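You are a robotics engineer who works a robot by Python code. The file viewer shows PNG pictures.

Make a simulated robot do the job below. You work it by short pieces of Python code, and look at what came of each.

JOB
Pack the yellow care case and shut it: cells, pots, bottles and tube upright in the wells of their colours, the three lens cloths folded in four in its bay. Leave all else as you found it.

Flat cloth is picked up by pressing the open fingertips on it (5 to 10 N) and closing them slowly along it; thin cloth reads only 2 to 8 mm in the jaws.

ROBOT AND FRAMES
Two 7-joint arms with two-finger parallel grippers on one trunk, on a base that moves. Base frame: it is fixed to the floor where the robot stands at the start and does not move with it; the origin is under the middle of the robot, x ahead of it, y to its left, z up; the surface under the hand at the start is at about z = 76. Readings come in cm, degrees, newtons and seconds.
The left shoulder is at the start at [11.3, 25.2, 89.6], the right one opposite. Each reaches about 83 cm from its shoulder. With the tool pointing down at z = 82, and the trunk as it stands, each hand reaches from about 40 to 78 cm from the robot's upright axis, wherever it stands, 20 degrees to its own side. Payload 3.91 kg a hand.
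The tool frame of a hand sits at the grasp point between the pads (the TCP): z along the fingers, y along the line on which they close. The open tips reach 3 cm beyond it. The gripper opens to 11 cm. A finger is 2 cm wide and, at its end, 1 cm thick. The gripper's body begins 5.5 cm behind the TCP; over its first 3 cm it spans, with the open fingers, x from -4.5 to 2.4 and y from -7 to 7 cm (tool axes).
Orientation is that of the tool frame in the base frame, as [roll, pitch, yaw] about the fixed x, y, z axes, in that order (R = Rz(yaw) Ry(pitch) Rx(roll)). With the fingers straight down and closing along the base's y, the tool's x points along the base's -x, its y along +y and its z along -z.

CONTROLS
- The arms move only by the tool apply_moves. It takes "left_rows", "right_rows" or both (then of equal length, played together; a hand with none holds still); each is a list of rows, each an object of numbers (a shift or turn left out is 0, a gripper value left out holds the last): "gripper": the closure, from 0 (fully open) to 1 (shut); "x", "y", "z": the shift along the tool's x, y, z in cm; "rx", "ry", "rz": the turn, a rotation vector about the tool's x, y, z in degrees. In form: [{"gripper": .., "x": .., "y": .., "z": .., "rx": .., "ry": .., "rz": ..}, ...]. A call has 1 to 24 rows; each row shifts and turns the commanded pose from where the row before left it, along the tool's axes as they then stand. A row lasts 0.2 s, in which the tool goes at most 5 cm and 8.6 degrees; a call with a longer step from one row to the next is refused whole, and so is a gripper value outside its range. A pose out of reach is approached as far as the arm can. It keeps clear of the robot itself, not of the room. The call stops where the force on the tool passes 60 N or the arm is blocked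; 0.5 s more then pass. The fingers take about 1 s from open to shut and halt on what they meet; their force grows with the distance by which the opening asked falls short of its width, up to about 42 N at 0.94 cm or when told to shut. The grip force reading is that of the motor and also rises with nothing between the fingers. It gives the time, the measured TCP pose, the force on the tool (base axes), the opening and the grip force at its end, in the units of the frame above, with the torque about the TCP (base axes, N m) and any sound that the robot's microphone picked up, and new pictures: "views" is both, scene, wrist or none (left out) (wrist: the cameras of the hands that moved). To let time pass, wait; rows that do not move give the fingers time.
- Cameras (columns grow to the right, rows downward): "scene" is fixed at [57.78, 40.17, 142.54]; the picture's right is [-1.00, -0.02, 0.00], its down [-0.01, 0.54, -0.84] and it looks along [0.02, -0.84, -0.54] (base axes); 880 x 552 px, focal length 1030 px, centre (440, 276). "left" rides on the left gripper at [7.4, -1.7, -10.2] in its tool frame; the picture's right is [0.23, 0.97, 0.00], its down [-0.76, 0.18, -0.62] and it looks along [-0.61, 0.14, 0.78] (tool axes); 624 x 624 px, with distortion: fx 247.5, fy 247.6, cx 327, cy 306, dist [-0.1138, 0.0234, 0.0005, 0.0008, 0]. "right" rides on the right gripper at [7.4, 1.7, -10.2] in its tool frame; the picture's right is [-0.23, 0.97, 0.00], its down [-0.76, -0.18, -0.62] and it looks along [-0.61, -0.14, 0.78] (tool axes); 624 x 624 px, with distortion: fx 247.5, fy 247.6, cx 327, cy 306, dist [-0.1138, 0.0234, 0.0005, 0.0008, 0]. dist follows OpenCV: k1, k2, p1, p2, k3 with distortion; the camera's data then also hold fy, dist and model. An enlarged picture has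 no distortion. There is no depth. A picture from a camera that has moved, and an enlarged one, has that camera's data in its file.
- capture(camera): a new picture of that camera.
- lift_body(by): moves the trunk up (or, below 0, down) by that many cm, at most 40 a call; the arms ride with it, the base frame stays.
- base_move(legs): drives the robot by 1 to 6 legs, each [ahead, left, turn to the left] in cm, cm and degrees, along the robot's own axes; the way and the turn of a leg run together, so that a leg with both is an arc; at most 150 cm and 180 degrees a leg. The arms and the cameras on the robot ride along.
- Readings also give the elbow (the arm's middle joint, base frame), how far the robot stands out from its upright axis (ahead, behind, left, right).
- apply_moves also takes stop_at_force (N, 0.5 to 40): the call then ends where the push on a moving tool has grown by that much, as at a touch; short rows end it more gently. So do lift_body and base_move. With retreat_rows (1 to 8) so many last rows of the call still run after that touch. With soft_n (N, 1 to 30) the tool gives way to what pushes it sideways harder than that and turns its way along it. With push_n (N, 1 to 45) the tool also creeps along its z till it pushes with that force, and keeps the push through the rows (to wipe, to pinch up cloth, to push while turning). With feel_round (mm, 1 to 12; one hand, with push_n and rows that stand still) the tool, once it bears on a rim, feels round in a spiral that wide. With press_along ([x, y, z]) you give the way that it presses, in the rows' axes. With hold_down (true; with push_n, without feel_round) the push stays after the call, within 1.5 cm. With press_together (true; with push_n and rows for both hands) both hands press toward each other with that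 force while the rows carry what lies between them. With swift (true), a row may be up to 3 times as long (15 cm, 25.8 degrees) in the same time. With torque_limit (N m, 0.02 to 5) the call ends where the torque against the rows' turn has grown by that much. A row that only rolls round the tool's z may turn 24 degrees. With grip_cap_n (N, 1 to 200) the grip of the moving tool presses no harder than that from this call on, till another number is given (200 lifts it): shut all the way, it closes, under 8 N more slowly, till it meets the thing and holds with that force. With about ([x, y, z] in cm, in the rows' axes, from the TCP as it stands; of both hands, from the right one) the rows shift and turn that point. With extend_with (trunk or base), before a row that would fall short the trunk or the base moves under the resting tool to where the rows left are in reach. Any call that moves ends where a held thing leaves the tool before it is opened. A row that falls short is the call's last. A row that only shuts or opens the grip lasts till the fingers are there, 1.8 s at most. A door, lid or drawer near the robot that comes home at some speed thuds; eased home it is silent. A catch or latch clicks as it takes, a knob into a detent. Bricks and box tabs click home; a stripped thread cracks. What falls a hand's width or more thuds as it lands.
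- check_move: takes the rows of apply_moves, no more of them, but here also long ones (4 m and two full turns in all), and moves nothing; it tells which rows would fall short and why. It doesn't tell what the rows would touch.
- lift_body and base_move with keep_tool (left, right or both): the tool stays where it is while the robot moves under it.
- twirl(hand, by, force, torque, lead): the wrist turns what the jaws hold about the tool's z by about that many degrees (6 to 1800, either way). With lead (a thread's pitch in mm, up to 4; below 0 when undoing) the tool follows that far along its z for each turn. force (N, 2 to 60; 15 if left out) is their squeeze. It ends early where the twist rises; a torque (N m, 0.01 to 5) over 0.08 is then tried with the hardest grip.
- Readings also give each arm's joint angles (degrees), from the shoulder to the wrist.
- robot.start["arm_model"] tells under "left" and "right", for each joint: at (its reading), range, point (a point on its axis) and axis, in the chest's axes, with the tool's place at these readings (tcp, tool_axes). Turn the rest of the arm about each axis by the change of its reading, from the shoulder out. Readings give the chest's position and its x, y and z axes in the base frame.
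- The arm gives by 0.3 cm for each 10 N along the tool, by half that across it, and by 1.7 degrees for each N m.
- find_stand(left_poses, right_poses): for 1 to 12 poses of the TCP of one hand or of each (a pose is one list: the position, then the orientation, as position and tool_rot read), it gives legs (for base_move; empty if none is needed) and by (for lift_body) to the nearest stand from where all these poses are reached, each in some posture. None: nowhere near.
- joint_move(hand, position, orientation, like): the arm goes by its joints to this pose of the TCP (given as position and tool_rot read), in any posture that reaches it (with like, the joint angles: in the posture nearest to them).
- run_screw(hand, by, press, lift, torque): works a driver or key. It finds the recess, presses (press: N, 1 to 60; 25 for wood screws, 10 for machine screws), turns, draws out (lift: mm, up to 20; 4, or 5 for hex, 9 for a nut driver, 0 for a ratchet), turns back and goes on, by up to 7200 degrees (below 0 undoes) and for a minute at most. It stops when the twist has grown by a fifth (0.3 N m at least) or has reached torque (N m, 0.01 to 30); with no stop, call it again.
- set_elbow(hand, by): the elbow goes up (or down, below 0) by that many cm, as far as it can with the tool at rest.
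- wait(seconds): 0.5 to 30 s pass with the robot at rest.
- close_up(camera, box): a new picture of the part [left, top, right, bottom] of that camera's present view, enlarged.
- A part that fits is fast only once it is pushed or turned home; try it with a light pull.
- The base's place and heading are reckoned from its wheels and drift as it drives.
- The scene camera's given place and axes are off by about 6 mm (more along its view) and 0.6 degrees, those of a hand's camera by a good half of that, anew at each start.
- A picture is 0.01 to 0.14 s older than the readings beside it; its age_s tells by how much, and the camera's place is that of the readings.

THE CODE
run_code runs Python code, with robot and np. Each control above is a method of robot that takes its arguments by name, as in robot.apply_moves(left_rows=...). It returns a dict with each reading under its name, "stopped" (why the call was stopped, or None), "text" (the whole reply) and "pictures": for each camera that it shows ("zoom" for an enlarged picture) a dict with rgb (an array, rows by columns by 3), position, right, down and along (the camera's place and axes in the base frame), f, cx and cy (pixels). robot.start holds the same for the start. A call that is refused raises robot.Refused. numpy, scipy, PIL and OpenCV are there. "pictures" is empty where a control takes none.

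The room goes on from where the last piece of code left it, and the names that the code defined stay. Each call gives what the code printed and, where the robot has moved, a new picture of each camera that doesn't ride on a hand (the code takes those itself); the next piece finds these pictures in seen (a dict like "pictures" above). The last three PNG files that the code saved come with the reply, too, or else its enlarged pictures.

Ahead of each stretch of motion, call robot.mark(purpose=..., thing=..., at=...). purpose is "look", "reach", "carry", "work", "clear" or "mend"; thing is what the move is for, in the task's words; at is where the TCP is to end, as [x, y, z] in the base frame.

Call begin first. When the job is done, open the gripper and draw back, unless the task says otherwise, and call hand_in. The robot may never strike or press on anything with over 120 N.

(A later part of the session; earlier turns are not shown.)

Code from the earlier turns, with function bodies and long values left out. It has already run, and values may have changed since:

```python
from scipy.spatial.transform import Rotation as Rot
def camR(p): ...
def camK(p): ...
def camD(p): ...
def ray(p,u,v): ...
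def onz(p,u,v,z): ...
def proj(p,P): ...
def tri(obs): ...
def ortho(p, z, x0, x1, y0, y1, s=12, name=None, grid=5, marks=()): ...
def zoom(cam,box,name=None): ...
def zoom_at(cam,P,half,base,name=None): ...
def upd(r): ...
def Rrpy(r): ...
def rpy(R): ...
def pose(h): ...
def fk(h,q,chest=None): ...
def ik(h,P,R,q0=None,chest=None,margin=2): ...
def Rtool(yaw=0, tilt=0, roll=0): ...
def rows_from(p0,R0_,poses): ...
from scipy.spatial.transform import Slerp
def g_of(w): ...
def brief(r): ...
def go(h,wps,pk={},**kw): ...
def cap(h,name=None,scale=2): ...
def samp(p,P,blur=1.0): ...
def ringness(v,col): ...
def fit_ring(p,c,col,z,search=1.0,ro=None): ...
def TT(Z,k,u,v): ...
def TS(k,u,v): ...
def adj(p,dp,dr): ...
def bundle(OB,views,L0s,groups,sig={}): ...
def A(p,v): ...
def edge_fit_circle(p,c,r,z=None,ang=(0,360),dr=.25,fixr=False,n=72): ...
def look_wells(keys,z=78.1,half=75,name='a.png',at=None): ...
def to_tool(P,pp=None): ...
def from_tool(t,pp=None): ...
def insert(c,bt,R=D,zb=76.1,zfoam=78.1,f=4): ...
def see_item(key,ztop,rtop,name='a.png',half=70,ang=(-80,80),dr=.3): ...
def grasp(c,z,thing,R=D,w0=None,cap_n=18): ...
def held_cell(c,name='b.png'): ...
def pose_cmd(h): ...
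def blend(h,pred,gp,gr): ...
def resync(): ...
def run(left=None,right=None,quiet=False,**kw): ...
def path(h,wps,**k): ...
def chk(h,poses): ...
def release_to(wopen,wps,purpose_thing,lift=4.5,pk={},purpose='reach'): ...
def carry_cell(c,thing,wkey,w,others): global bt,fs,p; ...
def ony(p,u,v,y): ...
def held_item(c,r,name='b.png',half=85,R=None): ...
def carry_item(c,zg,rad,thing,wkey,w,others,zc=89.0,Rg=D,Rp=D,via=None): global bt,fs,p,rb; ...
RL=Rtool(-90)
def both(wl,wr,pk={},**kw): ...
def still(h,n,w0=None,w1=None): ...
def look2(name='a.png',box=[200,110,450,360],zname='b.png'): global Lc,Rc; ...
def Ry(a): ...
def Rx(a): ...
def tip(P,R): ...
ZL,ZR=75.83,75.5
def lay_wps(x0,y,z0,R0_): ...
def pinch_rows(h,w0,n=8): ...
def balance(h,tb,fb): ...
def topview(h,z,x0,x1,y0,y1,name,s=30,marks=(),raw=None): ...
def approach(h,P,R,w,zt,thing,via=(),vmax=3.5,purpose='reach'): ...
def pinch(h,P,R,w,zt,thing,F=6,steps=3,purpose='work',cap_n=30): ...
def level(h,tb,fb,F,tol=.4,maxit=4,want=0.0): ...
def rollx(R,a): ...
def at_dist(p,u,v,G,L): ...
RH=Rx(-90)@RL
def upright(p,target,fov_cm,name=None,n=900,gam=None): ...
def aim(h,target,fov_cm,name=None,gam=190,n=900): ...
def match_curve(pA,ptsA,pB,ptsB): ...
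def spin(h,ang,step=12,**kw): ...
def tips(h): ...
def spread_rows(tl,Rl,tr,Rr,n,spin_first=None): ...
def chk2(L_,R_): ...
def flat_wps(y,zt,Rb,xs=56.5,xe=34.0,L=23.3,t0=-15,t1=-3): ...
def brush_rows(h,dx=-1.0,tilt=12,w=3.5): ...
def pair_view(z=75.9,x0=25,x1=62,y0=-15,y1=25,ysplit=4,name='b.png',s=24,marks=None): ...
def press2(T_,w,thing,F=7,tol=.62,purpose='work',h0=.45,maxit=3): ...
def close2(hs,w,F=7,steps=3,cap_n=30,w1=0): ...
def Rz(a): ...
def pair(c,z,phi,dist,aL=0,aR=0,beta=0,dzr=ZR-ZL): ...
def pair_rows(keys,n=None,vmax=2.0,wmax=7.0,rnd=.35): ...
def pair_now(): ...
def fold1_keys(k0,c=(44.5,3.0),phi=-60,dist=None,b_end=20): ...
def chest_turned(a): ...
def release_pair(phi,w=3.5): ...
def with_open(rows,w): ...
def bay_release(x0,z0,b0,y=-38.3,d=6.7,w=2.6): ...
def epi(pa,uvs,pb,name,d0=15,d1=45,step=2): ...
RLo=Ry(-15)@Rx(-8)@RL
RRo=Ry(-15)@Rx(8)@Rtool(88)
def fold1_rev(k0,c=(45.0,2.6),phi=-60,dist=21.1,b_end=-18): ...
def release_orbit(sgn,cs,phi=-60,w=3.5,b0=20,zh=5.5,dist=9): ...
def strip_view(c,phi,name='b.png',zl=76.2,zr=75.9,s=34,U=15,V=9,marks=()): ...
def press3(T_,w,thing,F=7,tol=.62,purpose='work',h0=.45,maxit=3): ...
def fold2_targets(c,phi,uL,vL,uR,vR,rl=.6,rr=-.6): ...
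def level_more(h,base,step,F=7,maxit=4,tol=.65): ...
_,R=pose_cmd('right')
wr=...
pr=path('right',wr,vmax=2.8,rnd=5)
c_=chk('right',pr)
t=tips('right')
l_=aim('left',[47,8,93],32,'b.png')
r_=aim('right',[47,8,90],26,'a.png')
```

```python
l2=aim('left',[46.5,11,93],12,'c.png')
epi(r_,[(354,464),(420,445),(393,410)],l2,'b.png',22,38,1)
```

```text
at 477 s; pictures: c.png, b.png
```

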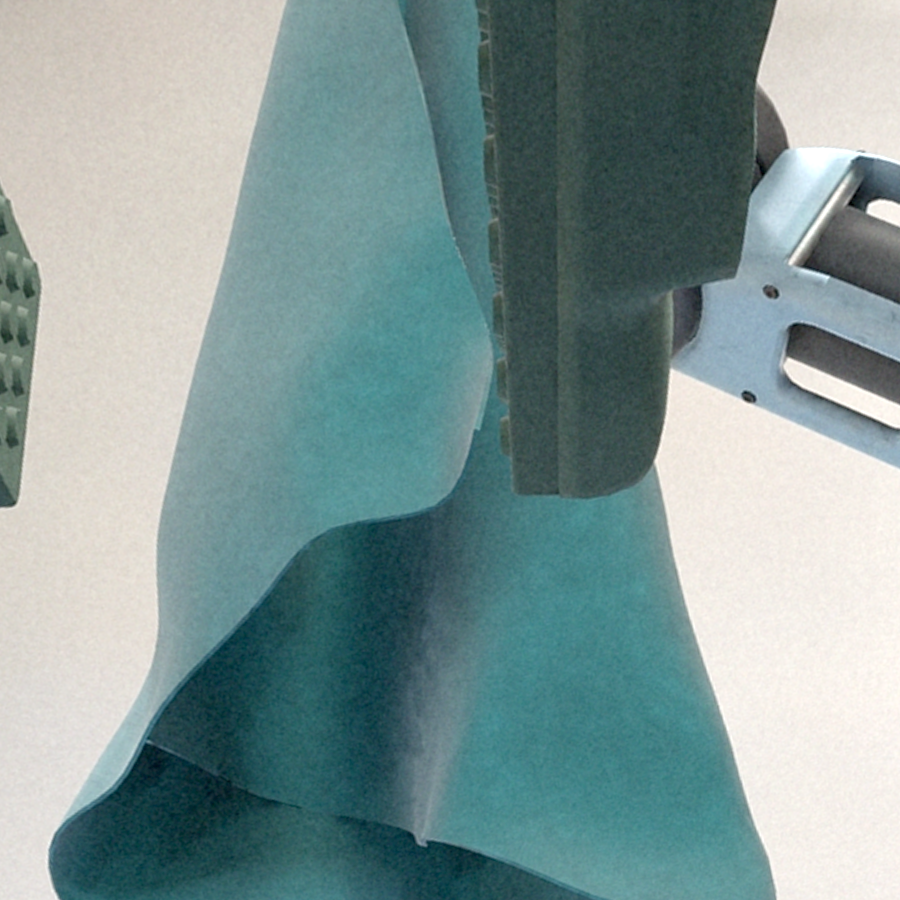

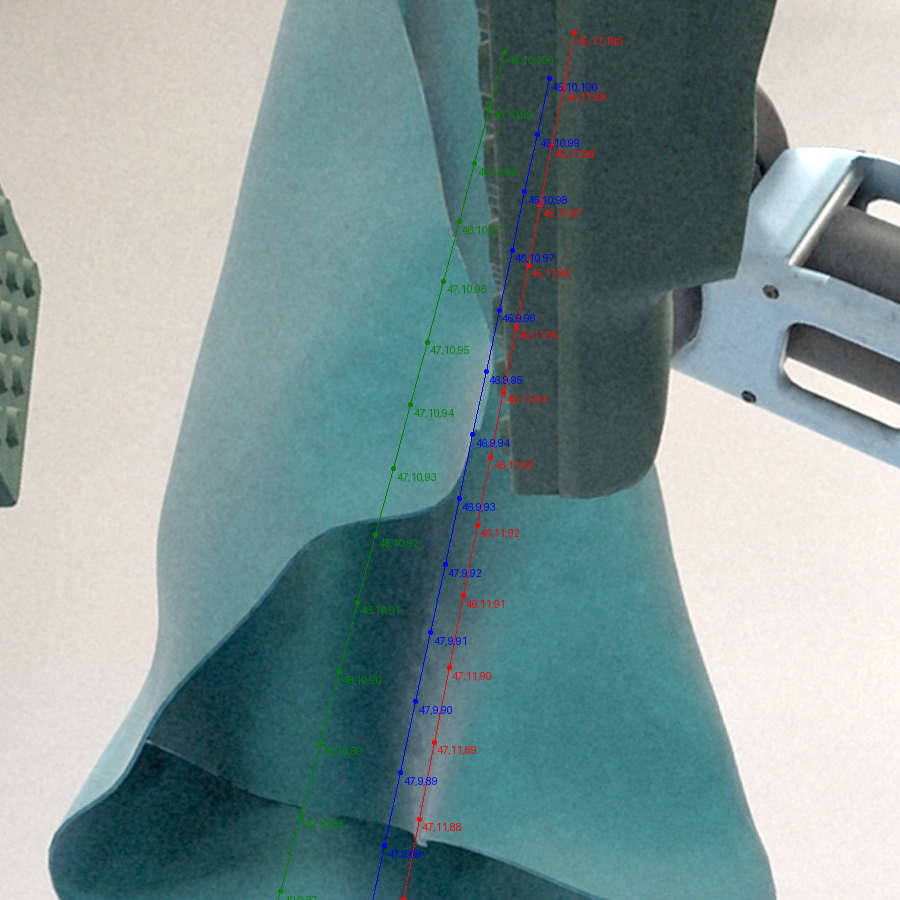

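```python
print(tri([(r_,354,464),(l2,481,428)]))
Rg=Rz(25)@RH; ax=Rg[:,2]; G=np.array([47.0,8.5,93.7])
pl=path('left',[(tip(G-ax*9,Rg),Rg,3.0),(tip(G-ax*5.2,Rg),Rg,3.0)],vmax=2.5); c_=chk('left',pl+[(tip(G,Rg),Rg,None)]); print(c_)
if c_.startswith('every'):
    robot.mark(purpose='reach',thing='teal lens cloth, second corner',at=list(tip(G,Rg)))
    run(left=pl)
    l2=aim('left',[46.3,10.5,93.5],11,'b.png'); r2=aim('right',[46,11,93.5],14,'a.png')
```

```text
(array([45.98899582, 10.88327029, 93.35566734]), [0.1, 0.1])
every row is in reach
t=478.5 stopped=None
l p=[43.6, 15.9, 93.74] rot=[-61.9, 89.9, -126.9] F=[-0.2, -1.3, 1.2] w=3.17 gf=0.1 q=[69, 50, -46, 125, 115, -24, -50]
r p=[46.11, 6.97, 111.15] rot=[164.8, -0.1, 131.0] F=[1.1, -0.3, -0.2] w=0.23 gf=24.6 q=[154, 20, -83, 97, 109, -93, 141]
left joints allow a turn about the tool's z of: [130.0, -260.0]
at 479 s; pictures: scene, b.png, a.png
```

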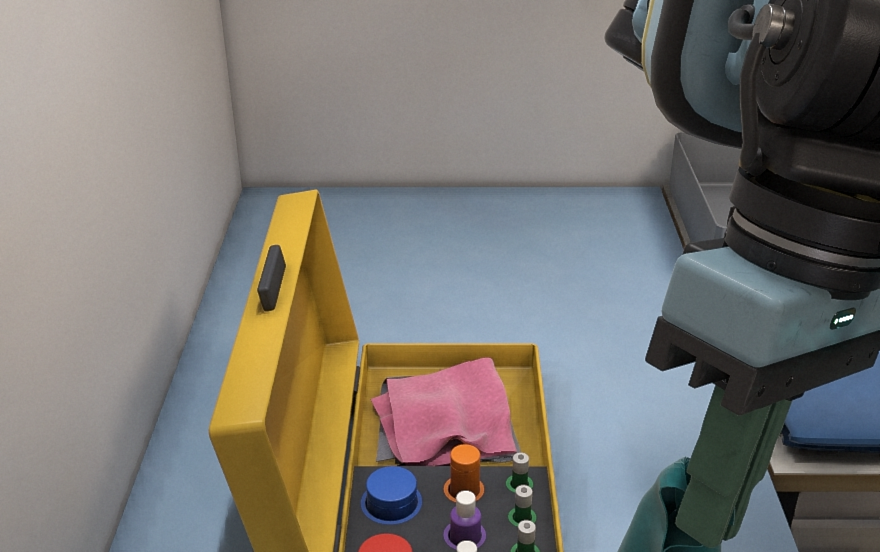

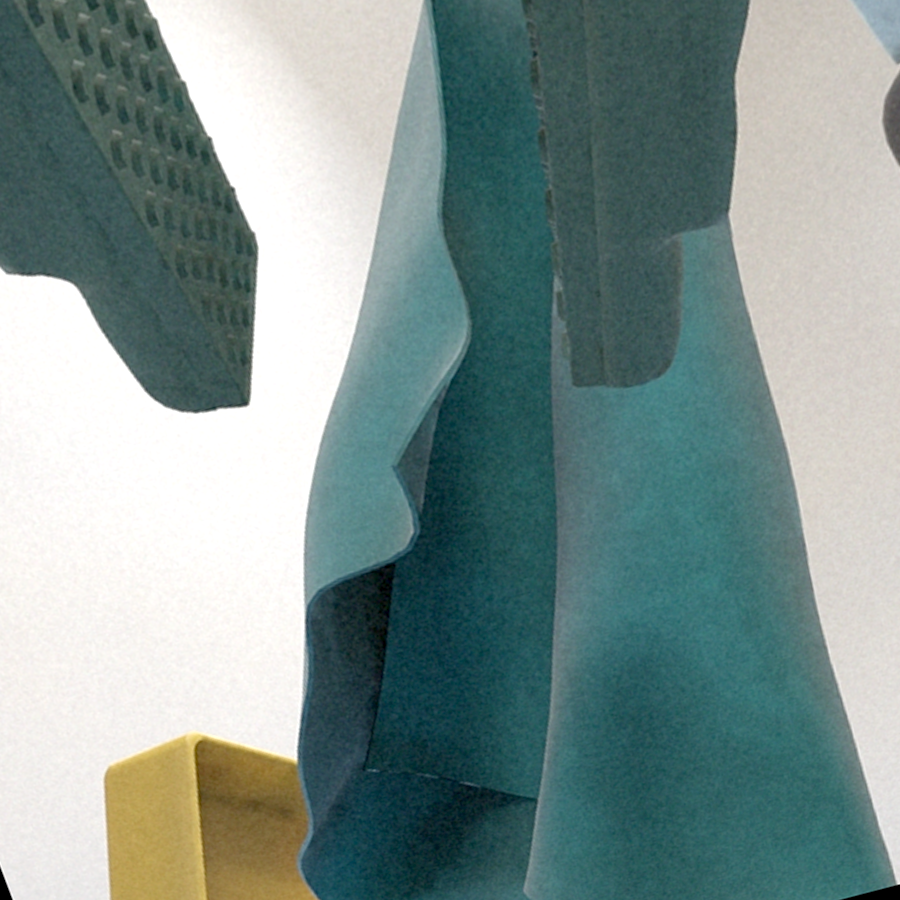

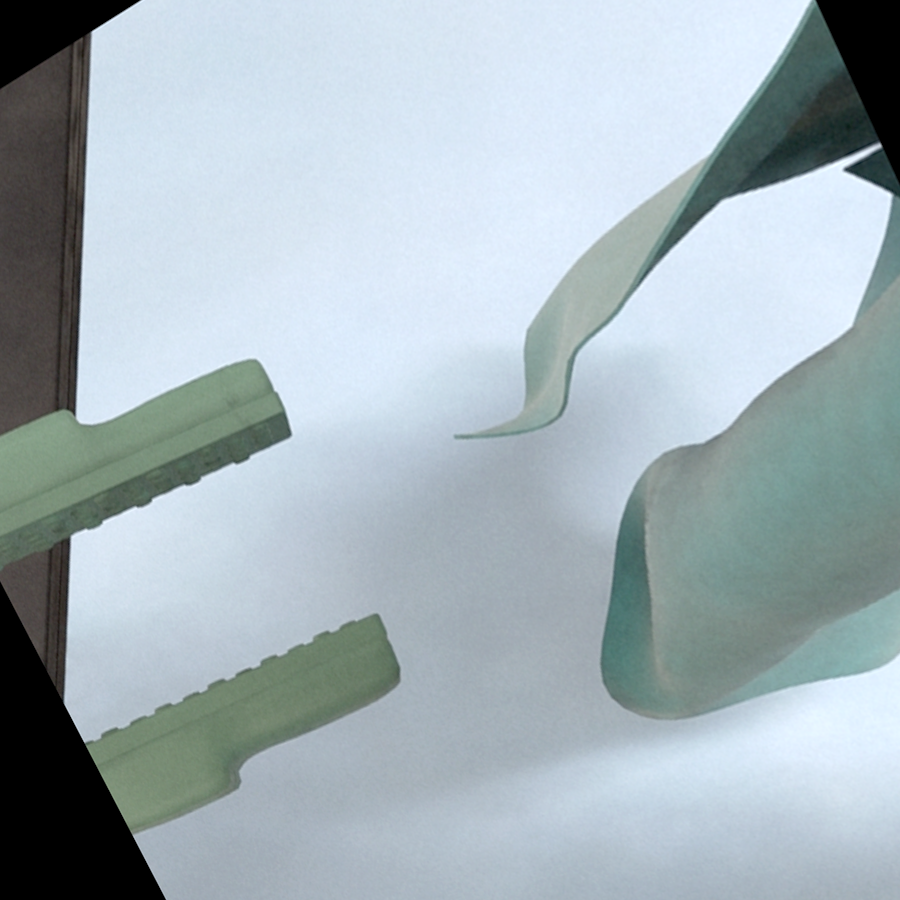

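```python
X,e=tri([(r2,455,437),(l2,393,467)]); t0=tips('left'); print(X,e,t0,Rg.T@(X-t0))
G=t0+ax*4.45+Rg[:,1]*.35; G[2]=X[2]+.2
robot.mark(purpose='reach',thing='teal lens cloth, second corner',at=list(tip(G,Rg)))
pl=path('left',[(tip(G,Rg),Rg,None)],vmax=1.6)
run(left=pl+[(tip(G,Rg),Rg,g_of(1.2)),(tip(G,Rg),Rg,1.0)],grip_cap_n=22)
l2=aim('left',[46.3,10.5,93.5],11,'b.png'); r2=aim('right',[46,11,93.5],14,'a.png')
```

```text
[46.48286786 11.04927184 93.07471879] [0.23, 0.23] [44.82529957 13.2016973  93.71473986] [0.64002107 0.59261275 2.65127859]
t=481.4 stopped=None
l p=[45.79, 12.04, 93.27] rot=[105.0, 90.0, 40.0] F=[0.1, -0.9, 1.0] w=0.18 gf=14.0 q=[76, 44, -54, 121, 106, -20, -43]
r p=[46.11, 6.96, 111.15] rot=[164.9, -0.1, 131.0] F=[0.9, -0.2, -0.2] w=0.23 gf=25.2 q=[154, 20, -83, 97, 109, -93, 141]
left joints allow a turn about the tool's z of: [130.0, -260.0]
at 482 s; pictures: scene, b.png, a.png
```

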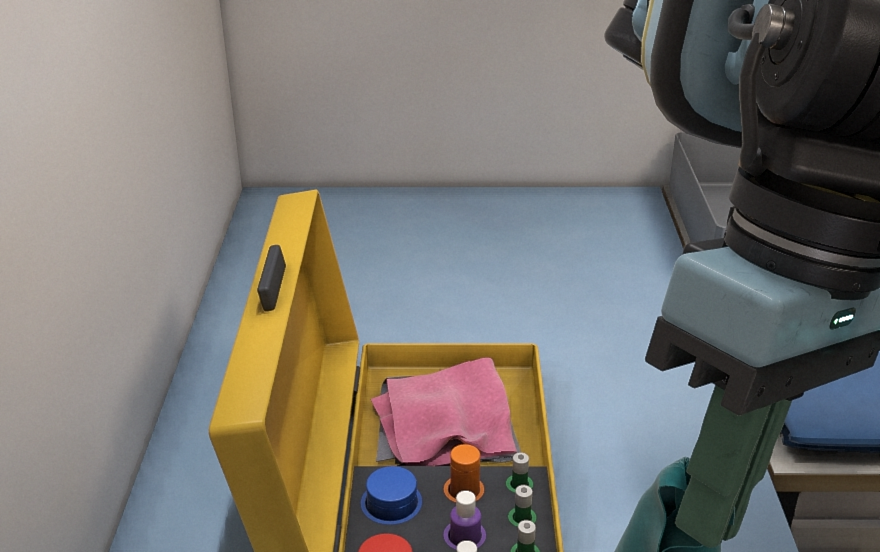

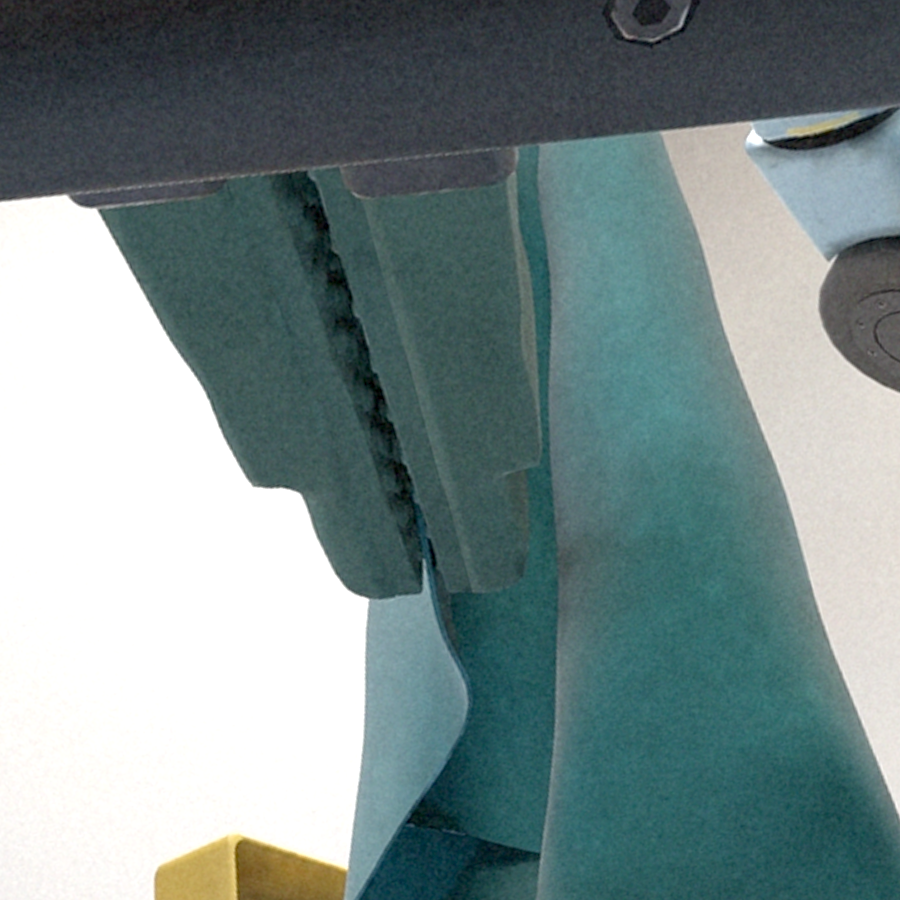

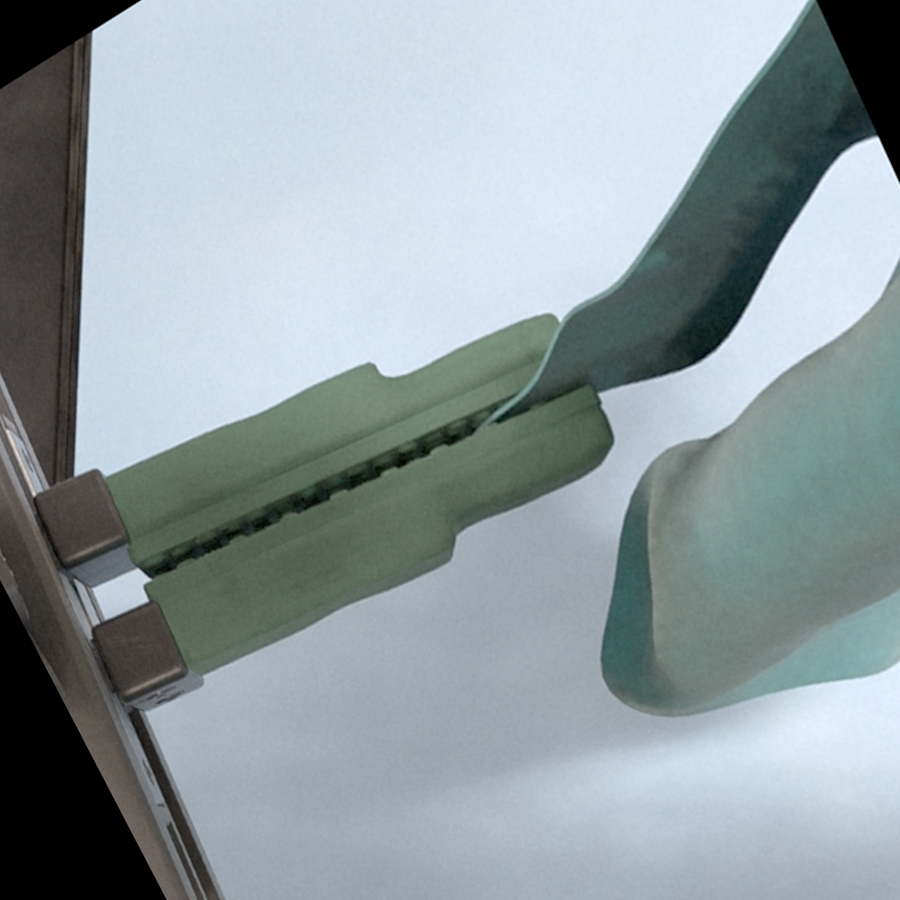

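```python
rows=spread_rows([55.5,12.8,103.0],RLo,[55.5,-3.2,102.8],RRo,22)
c_=chk2(rows['left'],rows['right']); print(c_,[round(float(np.linalg.norm(a[0]+3*a[1][:,2]-b[0]-3*b[1][:,2])),1) for a,b in zip(rows['left'],rows['right'])])
if c_.startswith('every'):
    robot.mark(purpose='work',thing='teal lens cloth, spread it by two corners',at=list(rows['left'][-1][0]))
    run(**rows)
    look2('a.png',None); l_=aim('left',[55.5,4,92],34,'b.png'); r_=aim('right',[55.5,5,92],34,'c.png')
```

```text
every row is in reach [15.0, 14.6, 14.0, 13.4, 12.9, 12.5, 12.2, 11.9, 11.7, 11.6, 11.6, 11.7, 11.9, 12.2, 12.5, 13.0, 13.4, 14.0, 14.6, 15.2, 15.8, 16.0]
t=487.1 stopped=None
l p=[54.7, 13.16, 105.8] rot=[164.7, 7.6, 88.0] F=[-0.2, -2.0, 0.5] w=0.18 gf=21.2 q=[138, 17, -78, 83, 95, -93, -34]
r p=[54.81, -3.58, 105.57] rot=[-165.3, 8.1, -89.9] F=[0.9, 0.2, -0.1] w=0.23 gf=25.3 q=[140, 36, -78, 102, 95, -97, -10]
left joints allow a turn about the tool's z of: [130.0, -220.0]
right joints allow a turn about the tool's z of: [180.0, -160.0]
at 491 s; pictures: scene, a.png, b.png, c.png
```

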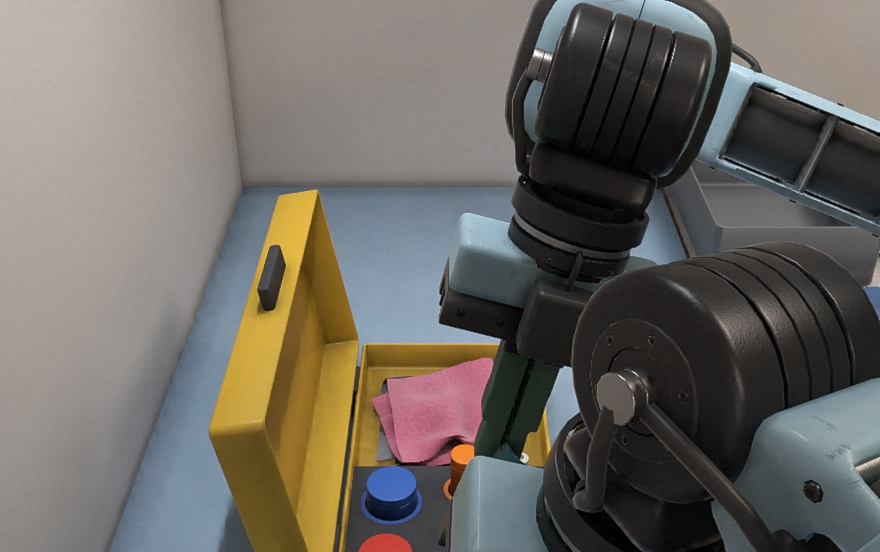

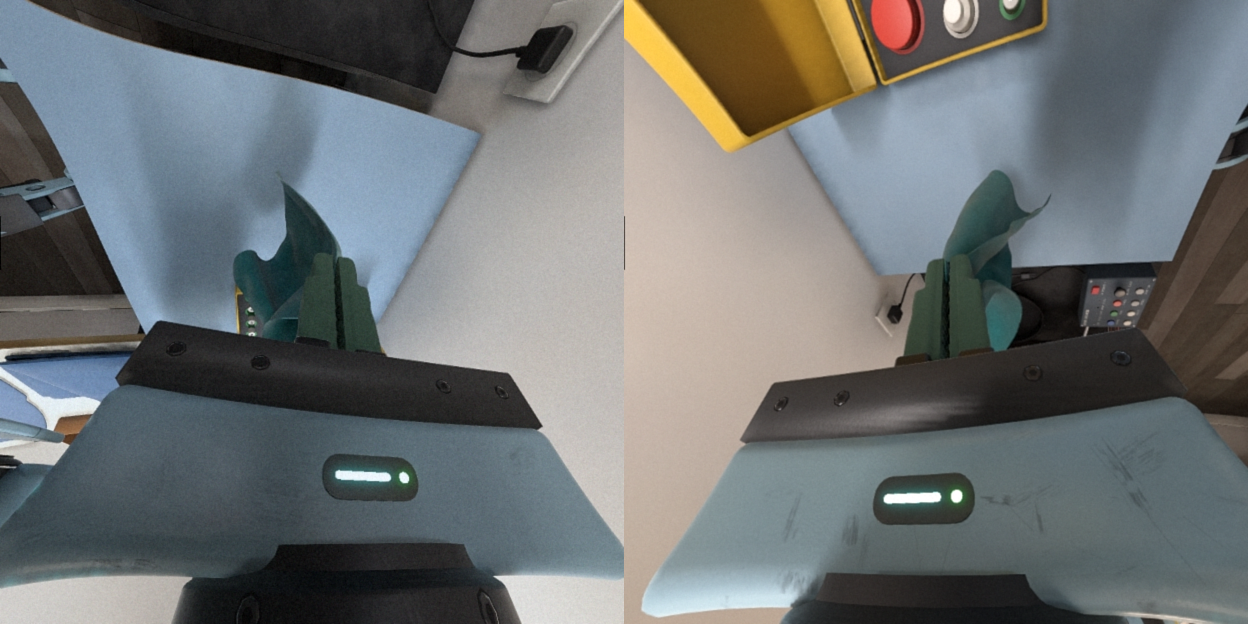

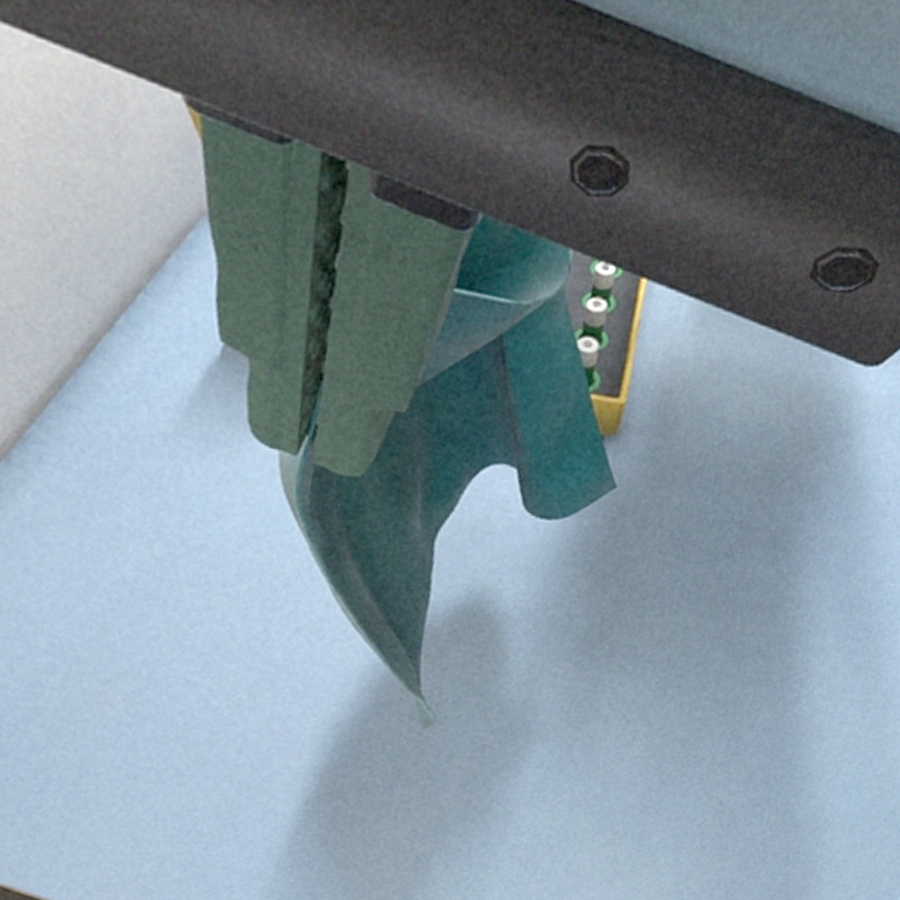

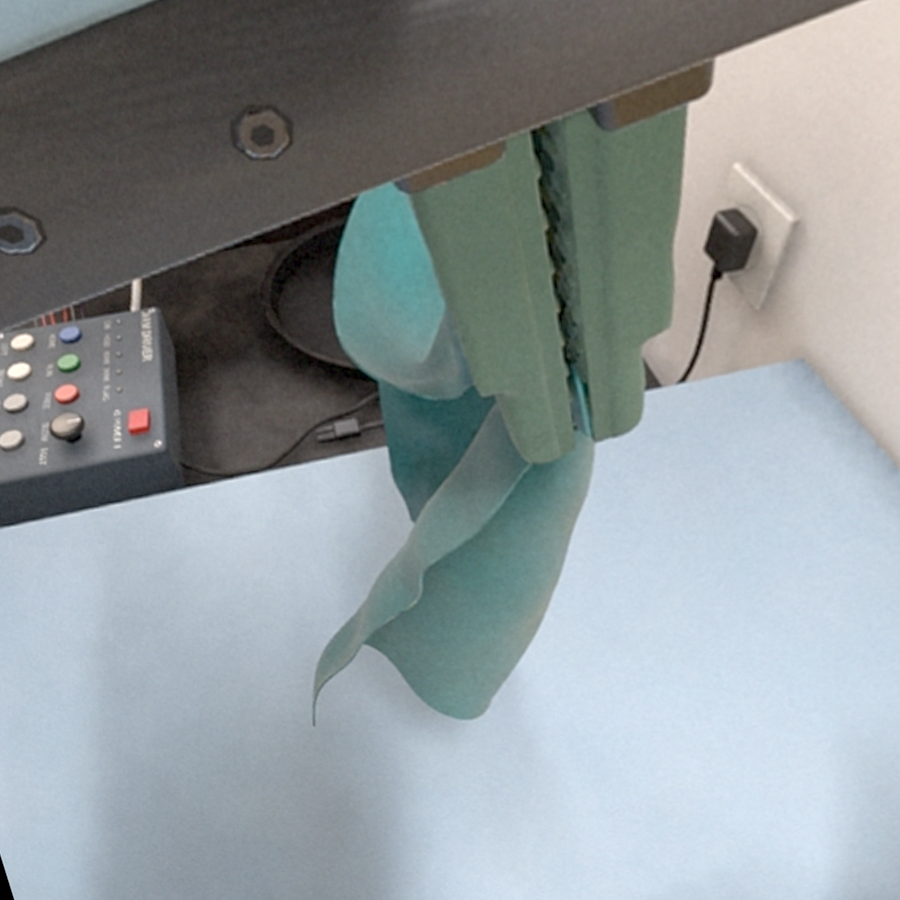

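```python
tl,tr=tips('left'),tips('right')
L_=[(tip(tl+[0,.3*(i+1),0],RLo),RLo,None) for i in range(8)]; R_=[(tip(tr-[0,.3*(i+1),0],RRo),RRo,None) for i in range(8)]
robot.mark(purpose='work',thing='teal lens cloth, draw its edge straight',at=list(L_[-1][0]))
run(left=L_,right=R_,stop_at_force=1.2); print(pair_now())
l_=aim('left',[55.5,4,92],34,'b.png'); r_=aim('right',[55.5,5,92],34,'c.png')
```

```text
t=492.8 stopped=None
l p=[54.74, 15.61, 105.79] rot=[164.7, 7.7, 88.0] F=[-0.5, -2.0, 0.4] w=0.18 gf=21.4 q=[138, 20, -77, 85, 95, -94, -36]
r p=[54.78, -5.99, 105.54] rot=[-165.3, 8.1, -90.0] F=[0.8, -0.2, 0.2] w=0.23 gf=25.2 q=[140, 40, -78, 104, 95, -98, -12]
left joints allow a turn about the tool's z of: [130.0, -210.0]
right joints allow a turn about the tool's z of: [180.0, -160.0]
[np.float64(55.51576973744777), np.float64(4.800297622537553), np.float64(102.95717104599971), 0.08486767461263638, 20.772330772123446]
at 494 s; pictures: scene, b.png, c.png
```

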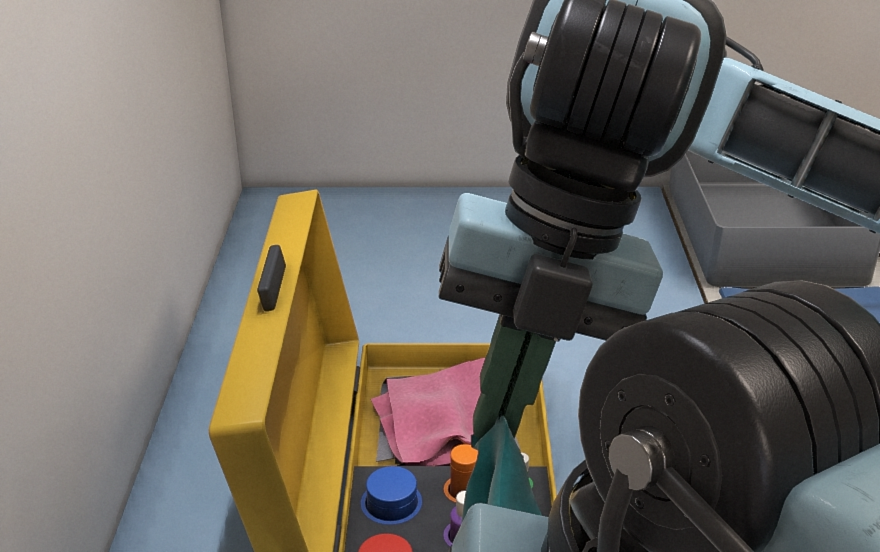

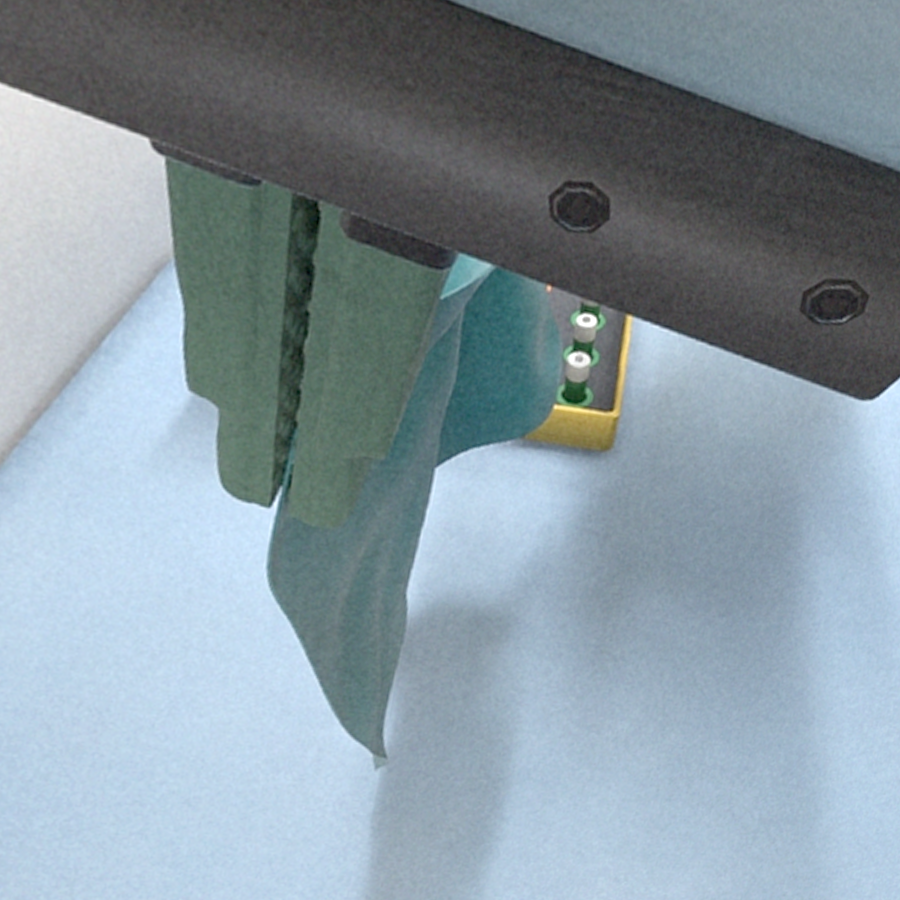

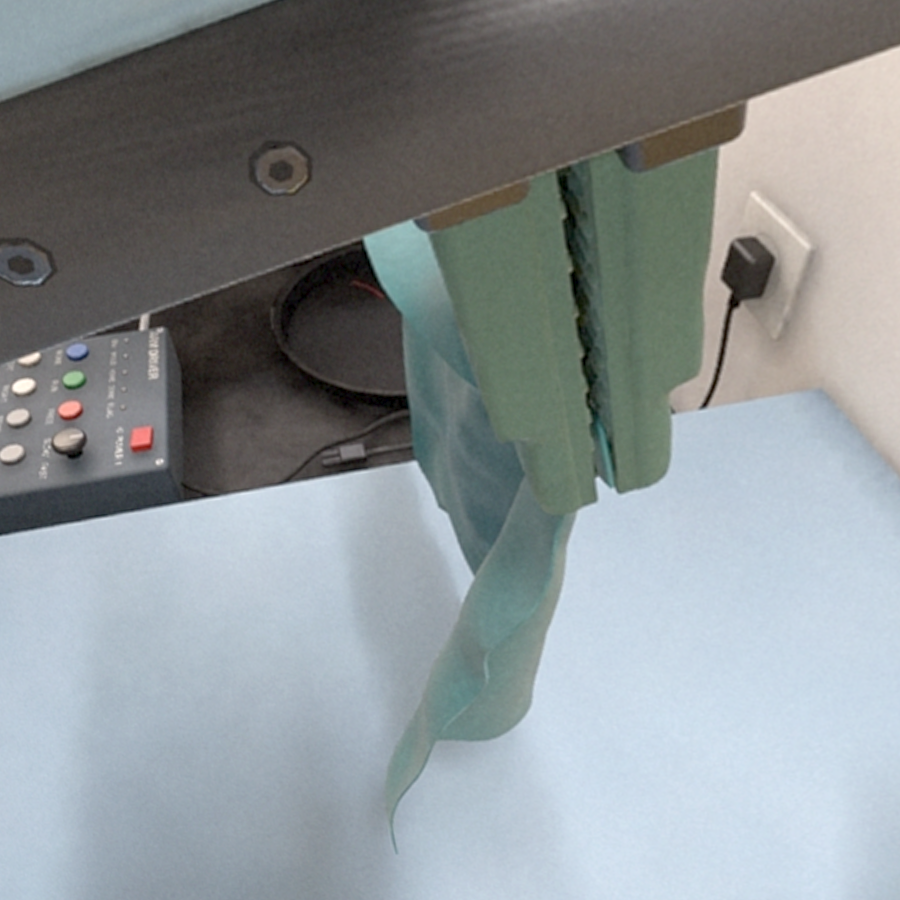

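```python
tl,tr=tips('left'),tips('right')
L_=[(tip(tl+[0,.2*(i+1),0],RLo),RLo,None) for i in range(6)]; R_=[(tip(tr-[0,.2*(i+1),0],RRo),RRo,None) for i in range(6)]
run(left=L_,right=R_,stop_at_force=1.0); print(pair_now())
l_=aim('left',[55.5,4,92],34,'b.png'); r_=aim('right',[55.5,5,92],34,'c.png')
```

```text
t=495.6 stopped=stopped in row 4 (right hand): the force on the tool changed by as much as was asked; the commanded pose now lies on the row's line, as far along as the tool got
l p=[54.72, 16.01, 105.77] rot=[164.7, 7.7, 88.1] F=[-0.2, -1.8, 0.5] w=0.18 gf=21.3 q=[138, 20, -77, 85, 94, -94, -36]
r p=[54.83, -6.51, 105.53] rot=[-165.3, 8.1, -90.0] F=[1.2, -0.2, 0.1] w=0.23 gf=25.1 q=[140, 40, -78, 104, 96, -98, -12]
left joints allow a turn about the tool's z of: [130.0, -210.0]
right joints allow a turn about the tool's z of: [180.0, -160.0]
stopped in row 4 (right hand): the force on the tool changed by as much as was asked; the commanded pose now lies on the row's line, as far along as the tool got
[np.float64(55.544218559774905), np.float64(4.749144198196763), np.float64(102.90111894140007), 0.2748134779391738, 21.689556842401256]
at 497 s; pictures: scene, b.png, c.png
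```

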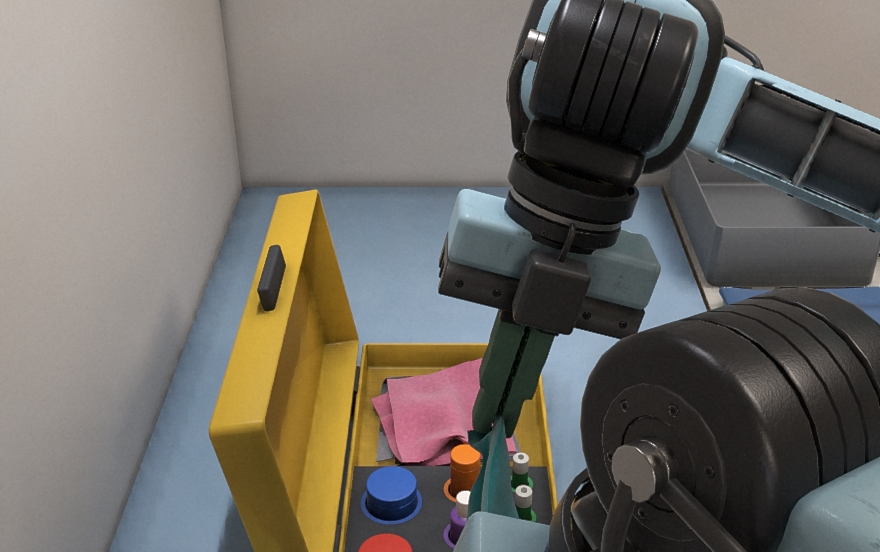

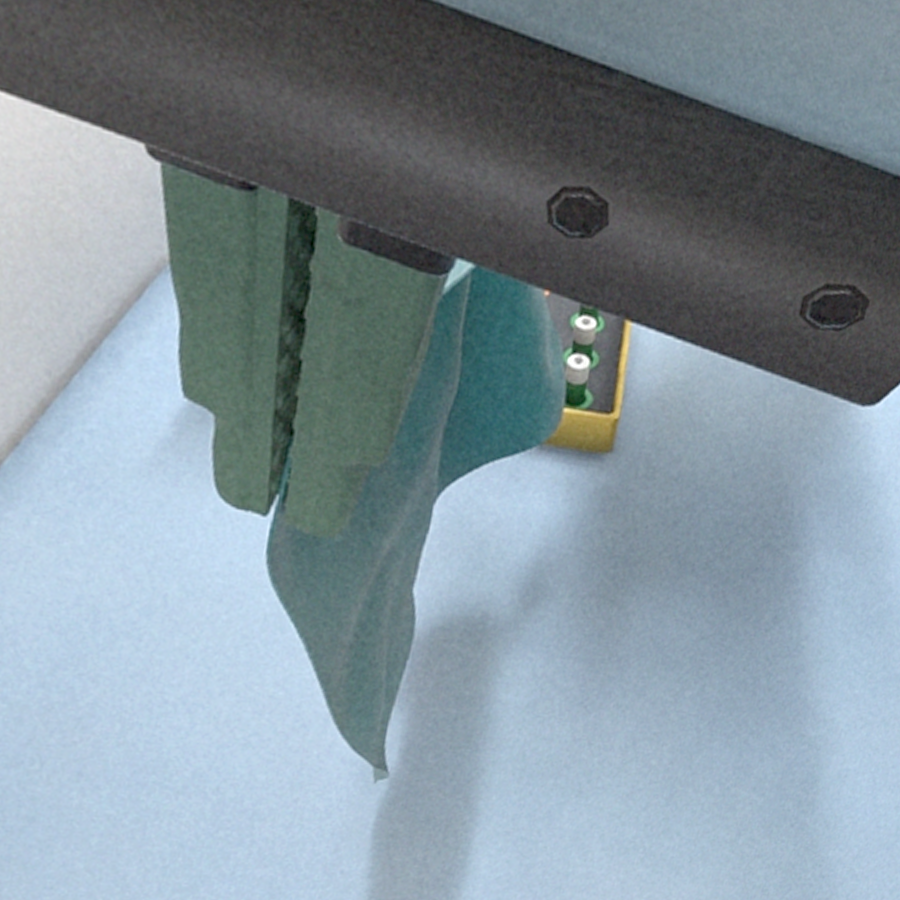

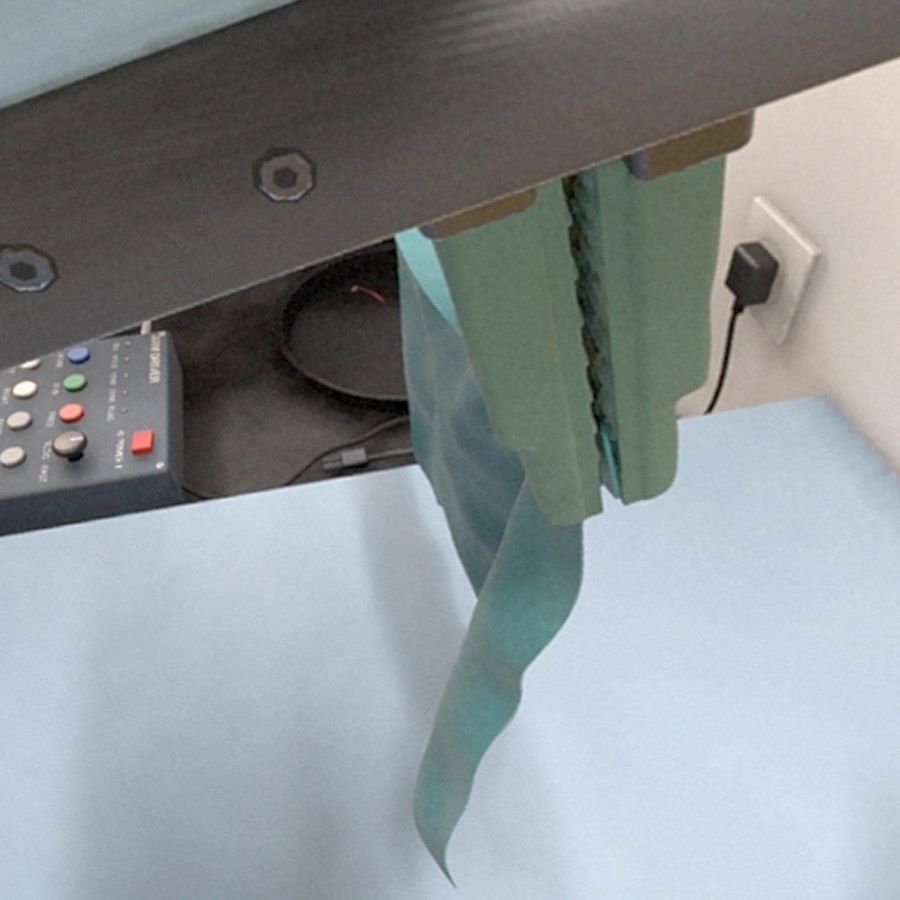

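```python
print(tri([(l_,378,778),(r_,440,504)]))
print('right corner',[np.round(onz(r_,456,888,z),1).tolist() for z in(79,81,83,85)])
print('bulge',tri([(l_,560,420),(r_,414,810)]))
Sz=zoom('scene',[400,380,675,552],'a.png')
```

```text
(array([56.66880586, 12.1014852 , 80.18289462]), [0.0, 0.0])
right corner [[53.0, -6.3, 79.0], [52.9, -6.8, 81.0], [52.7, -7.3, 83.0], [52.6, -7.8, 85.0]]
bulge (array([51.86012217, -5.30068601, 85.64584787]), [0.14, 0.14])
at 497 s; pictures: a.png
```

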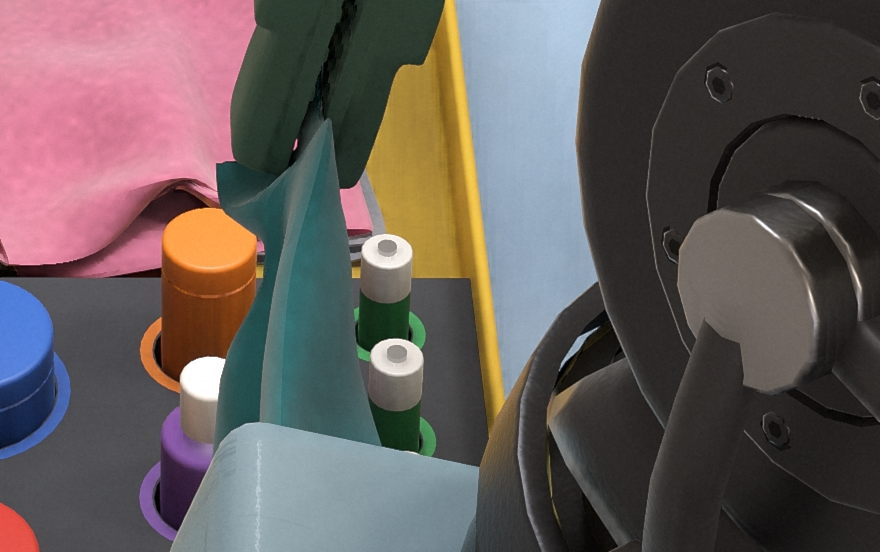

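```python
wl=flat_wps(15.4,ZL,Rx(-8)@RL,xs=59.5,xe=35.2,L=22.7,t1=-8); wr=flat_wps(-5.8,ZR+.1,Rx(8)@Rtool(88),xs=59.5,xe=38.6,L=19.3,t1=-8)
n=max(len(path('left',wl,vmax=2.4)),len(path('right',wr,vmax=2.4)))
# same parameter for both hands, so that their distance stays bounded
def sync_path(wl,wr,n):
    Pl=[tips('left')]+[w[0]+3*w[1][:,2] for w in wl]; Pr=[tips('right')]+[w[0]+3*w[1][:,2] for w in wr]
    Rl=[pose_cmd('left')[1]]+[w[1] for w in wl]; Rr=[pose_cmd('right')[1]]+[w[1] for w in wr]
    S=np.r_[0,np.cumsum([max(np.linalg.norm(Pl[i+1]-Pl[i]),np.linalg.norm(Pr[i+1]-Pr[i])) for i in range(len(wl))])]
    w=np.ones(n); w[0]=.5; w[-1]=.3; w[-2]=.7; ss=np.minimum(np.cumsum(w)/w.sum()*S[-1],S[-1]); out=[]
    for P,R in((Pl,Rl),(Pr,Rr)):
        sl=Slerp(S,Rot.from_matrix(np.array(R))); P=np.array(P)
        out.append([(tip([np.interp(s,S,P[:,k]) for k in range(3)],sl(s).as_matrix()),sl(s).as_matrix(),None) for s in ss])
    return out
pl,pr=sync_path(wl,wr,n+1); c_=chk2(pl,pr)
print(n,c_,[round(float(np.linalg.norm(a[0]+3*a[1][:,2]-b[0]-3*b[1][:,2])),1) for a,b in zip(pl,pr)])
if c_.startswith('every'):
    robot.mark(purpose='work',thing='teal lens cloth, lay it flat',at=list(pl[-1][0]))
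    run(left=pl,right=pr)
    look2('a.png',[200,150,480,430],'c.png'); pair_view()
```

```text
18 every row is in reach [21.6, 21.5, 21.5, 21.5, 21.5, 21.5, 21.4, 21.4, 21.4, 21.4, 21.4, 21.4, 21.4, 21.4, 21.4, 21.4, 21.4, 21.5, 21.5]
t=500.9 stopped=None
l p=[34.71, 15.81, 79.94] rot=[171.9, 8.0, 88.9] F=[-0.2, -1.7, 0.7] w=0.18 gf=21.1 q=[114, 37, -93, 133, 71, -80, -4]
r p=[38.16, -6.11, 79.5] rot=[-171.8, 8.3, -90.8] F=[1.1, -0.2, 0.0] w=0.23 gf=25.1 q=[112, 45, -94, 140, 66, -83, 19]
left joints allow a turn about the tool's z of: [170.0, -190.0]
right joints allow a turn about the tool's z of: [160.0, -200.0]
at 501 s; pictures: scene, a.png, c.png, b.png
```

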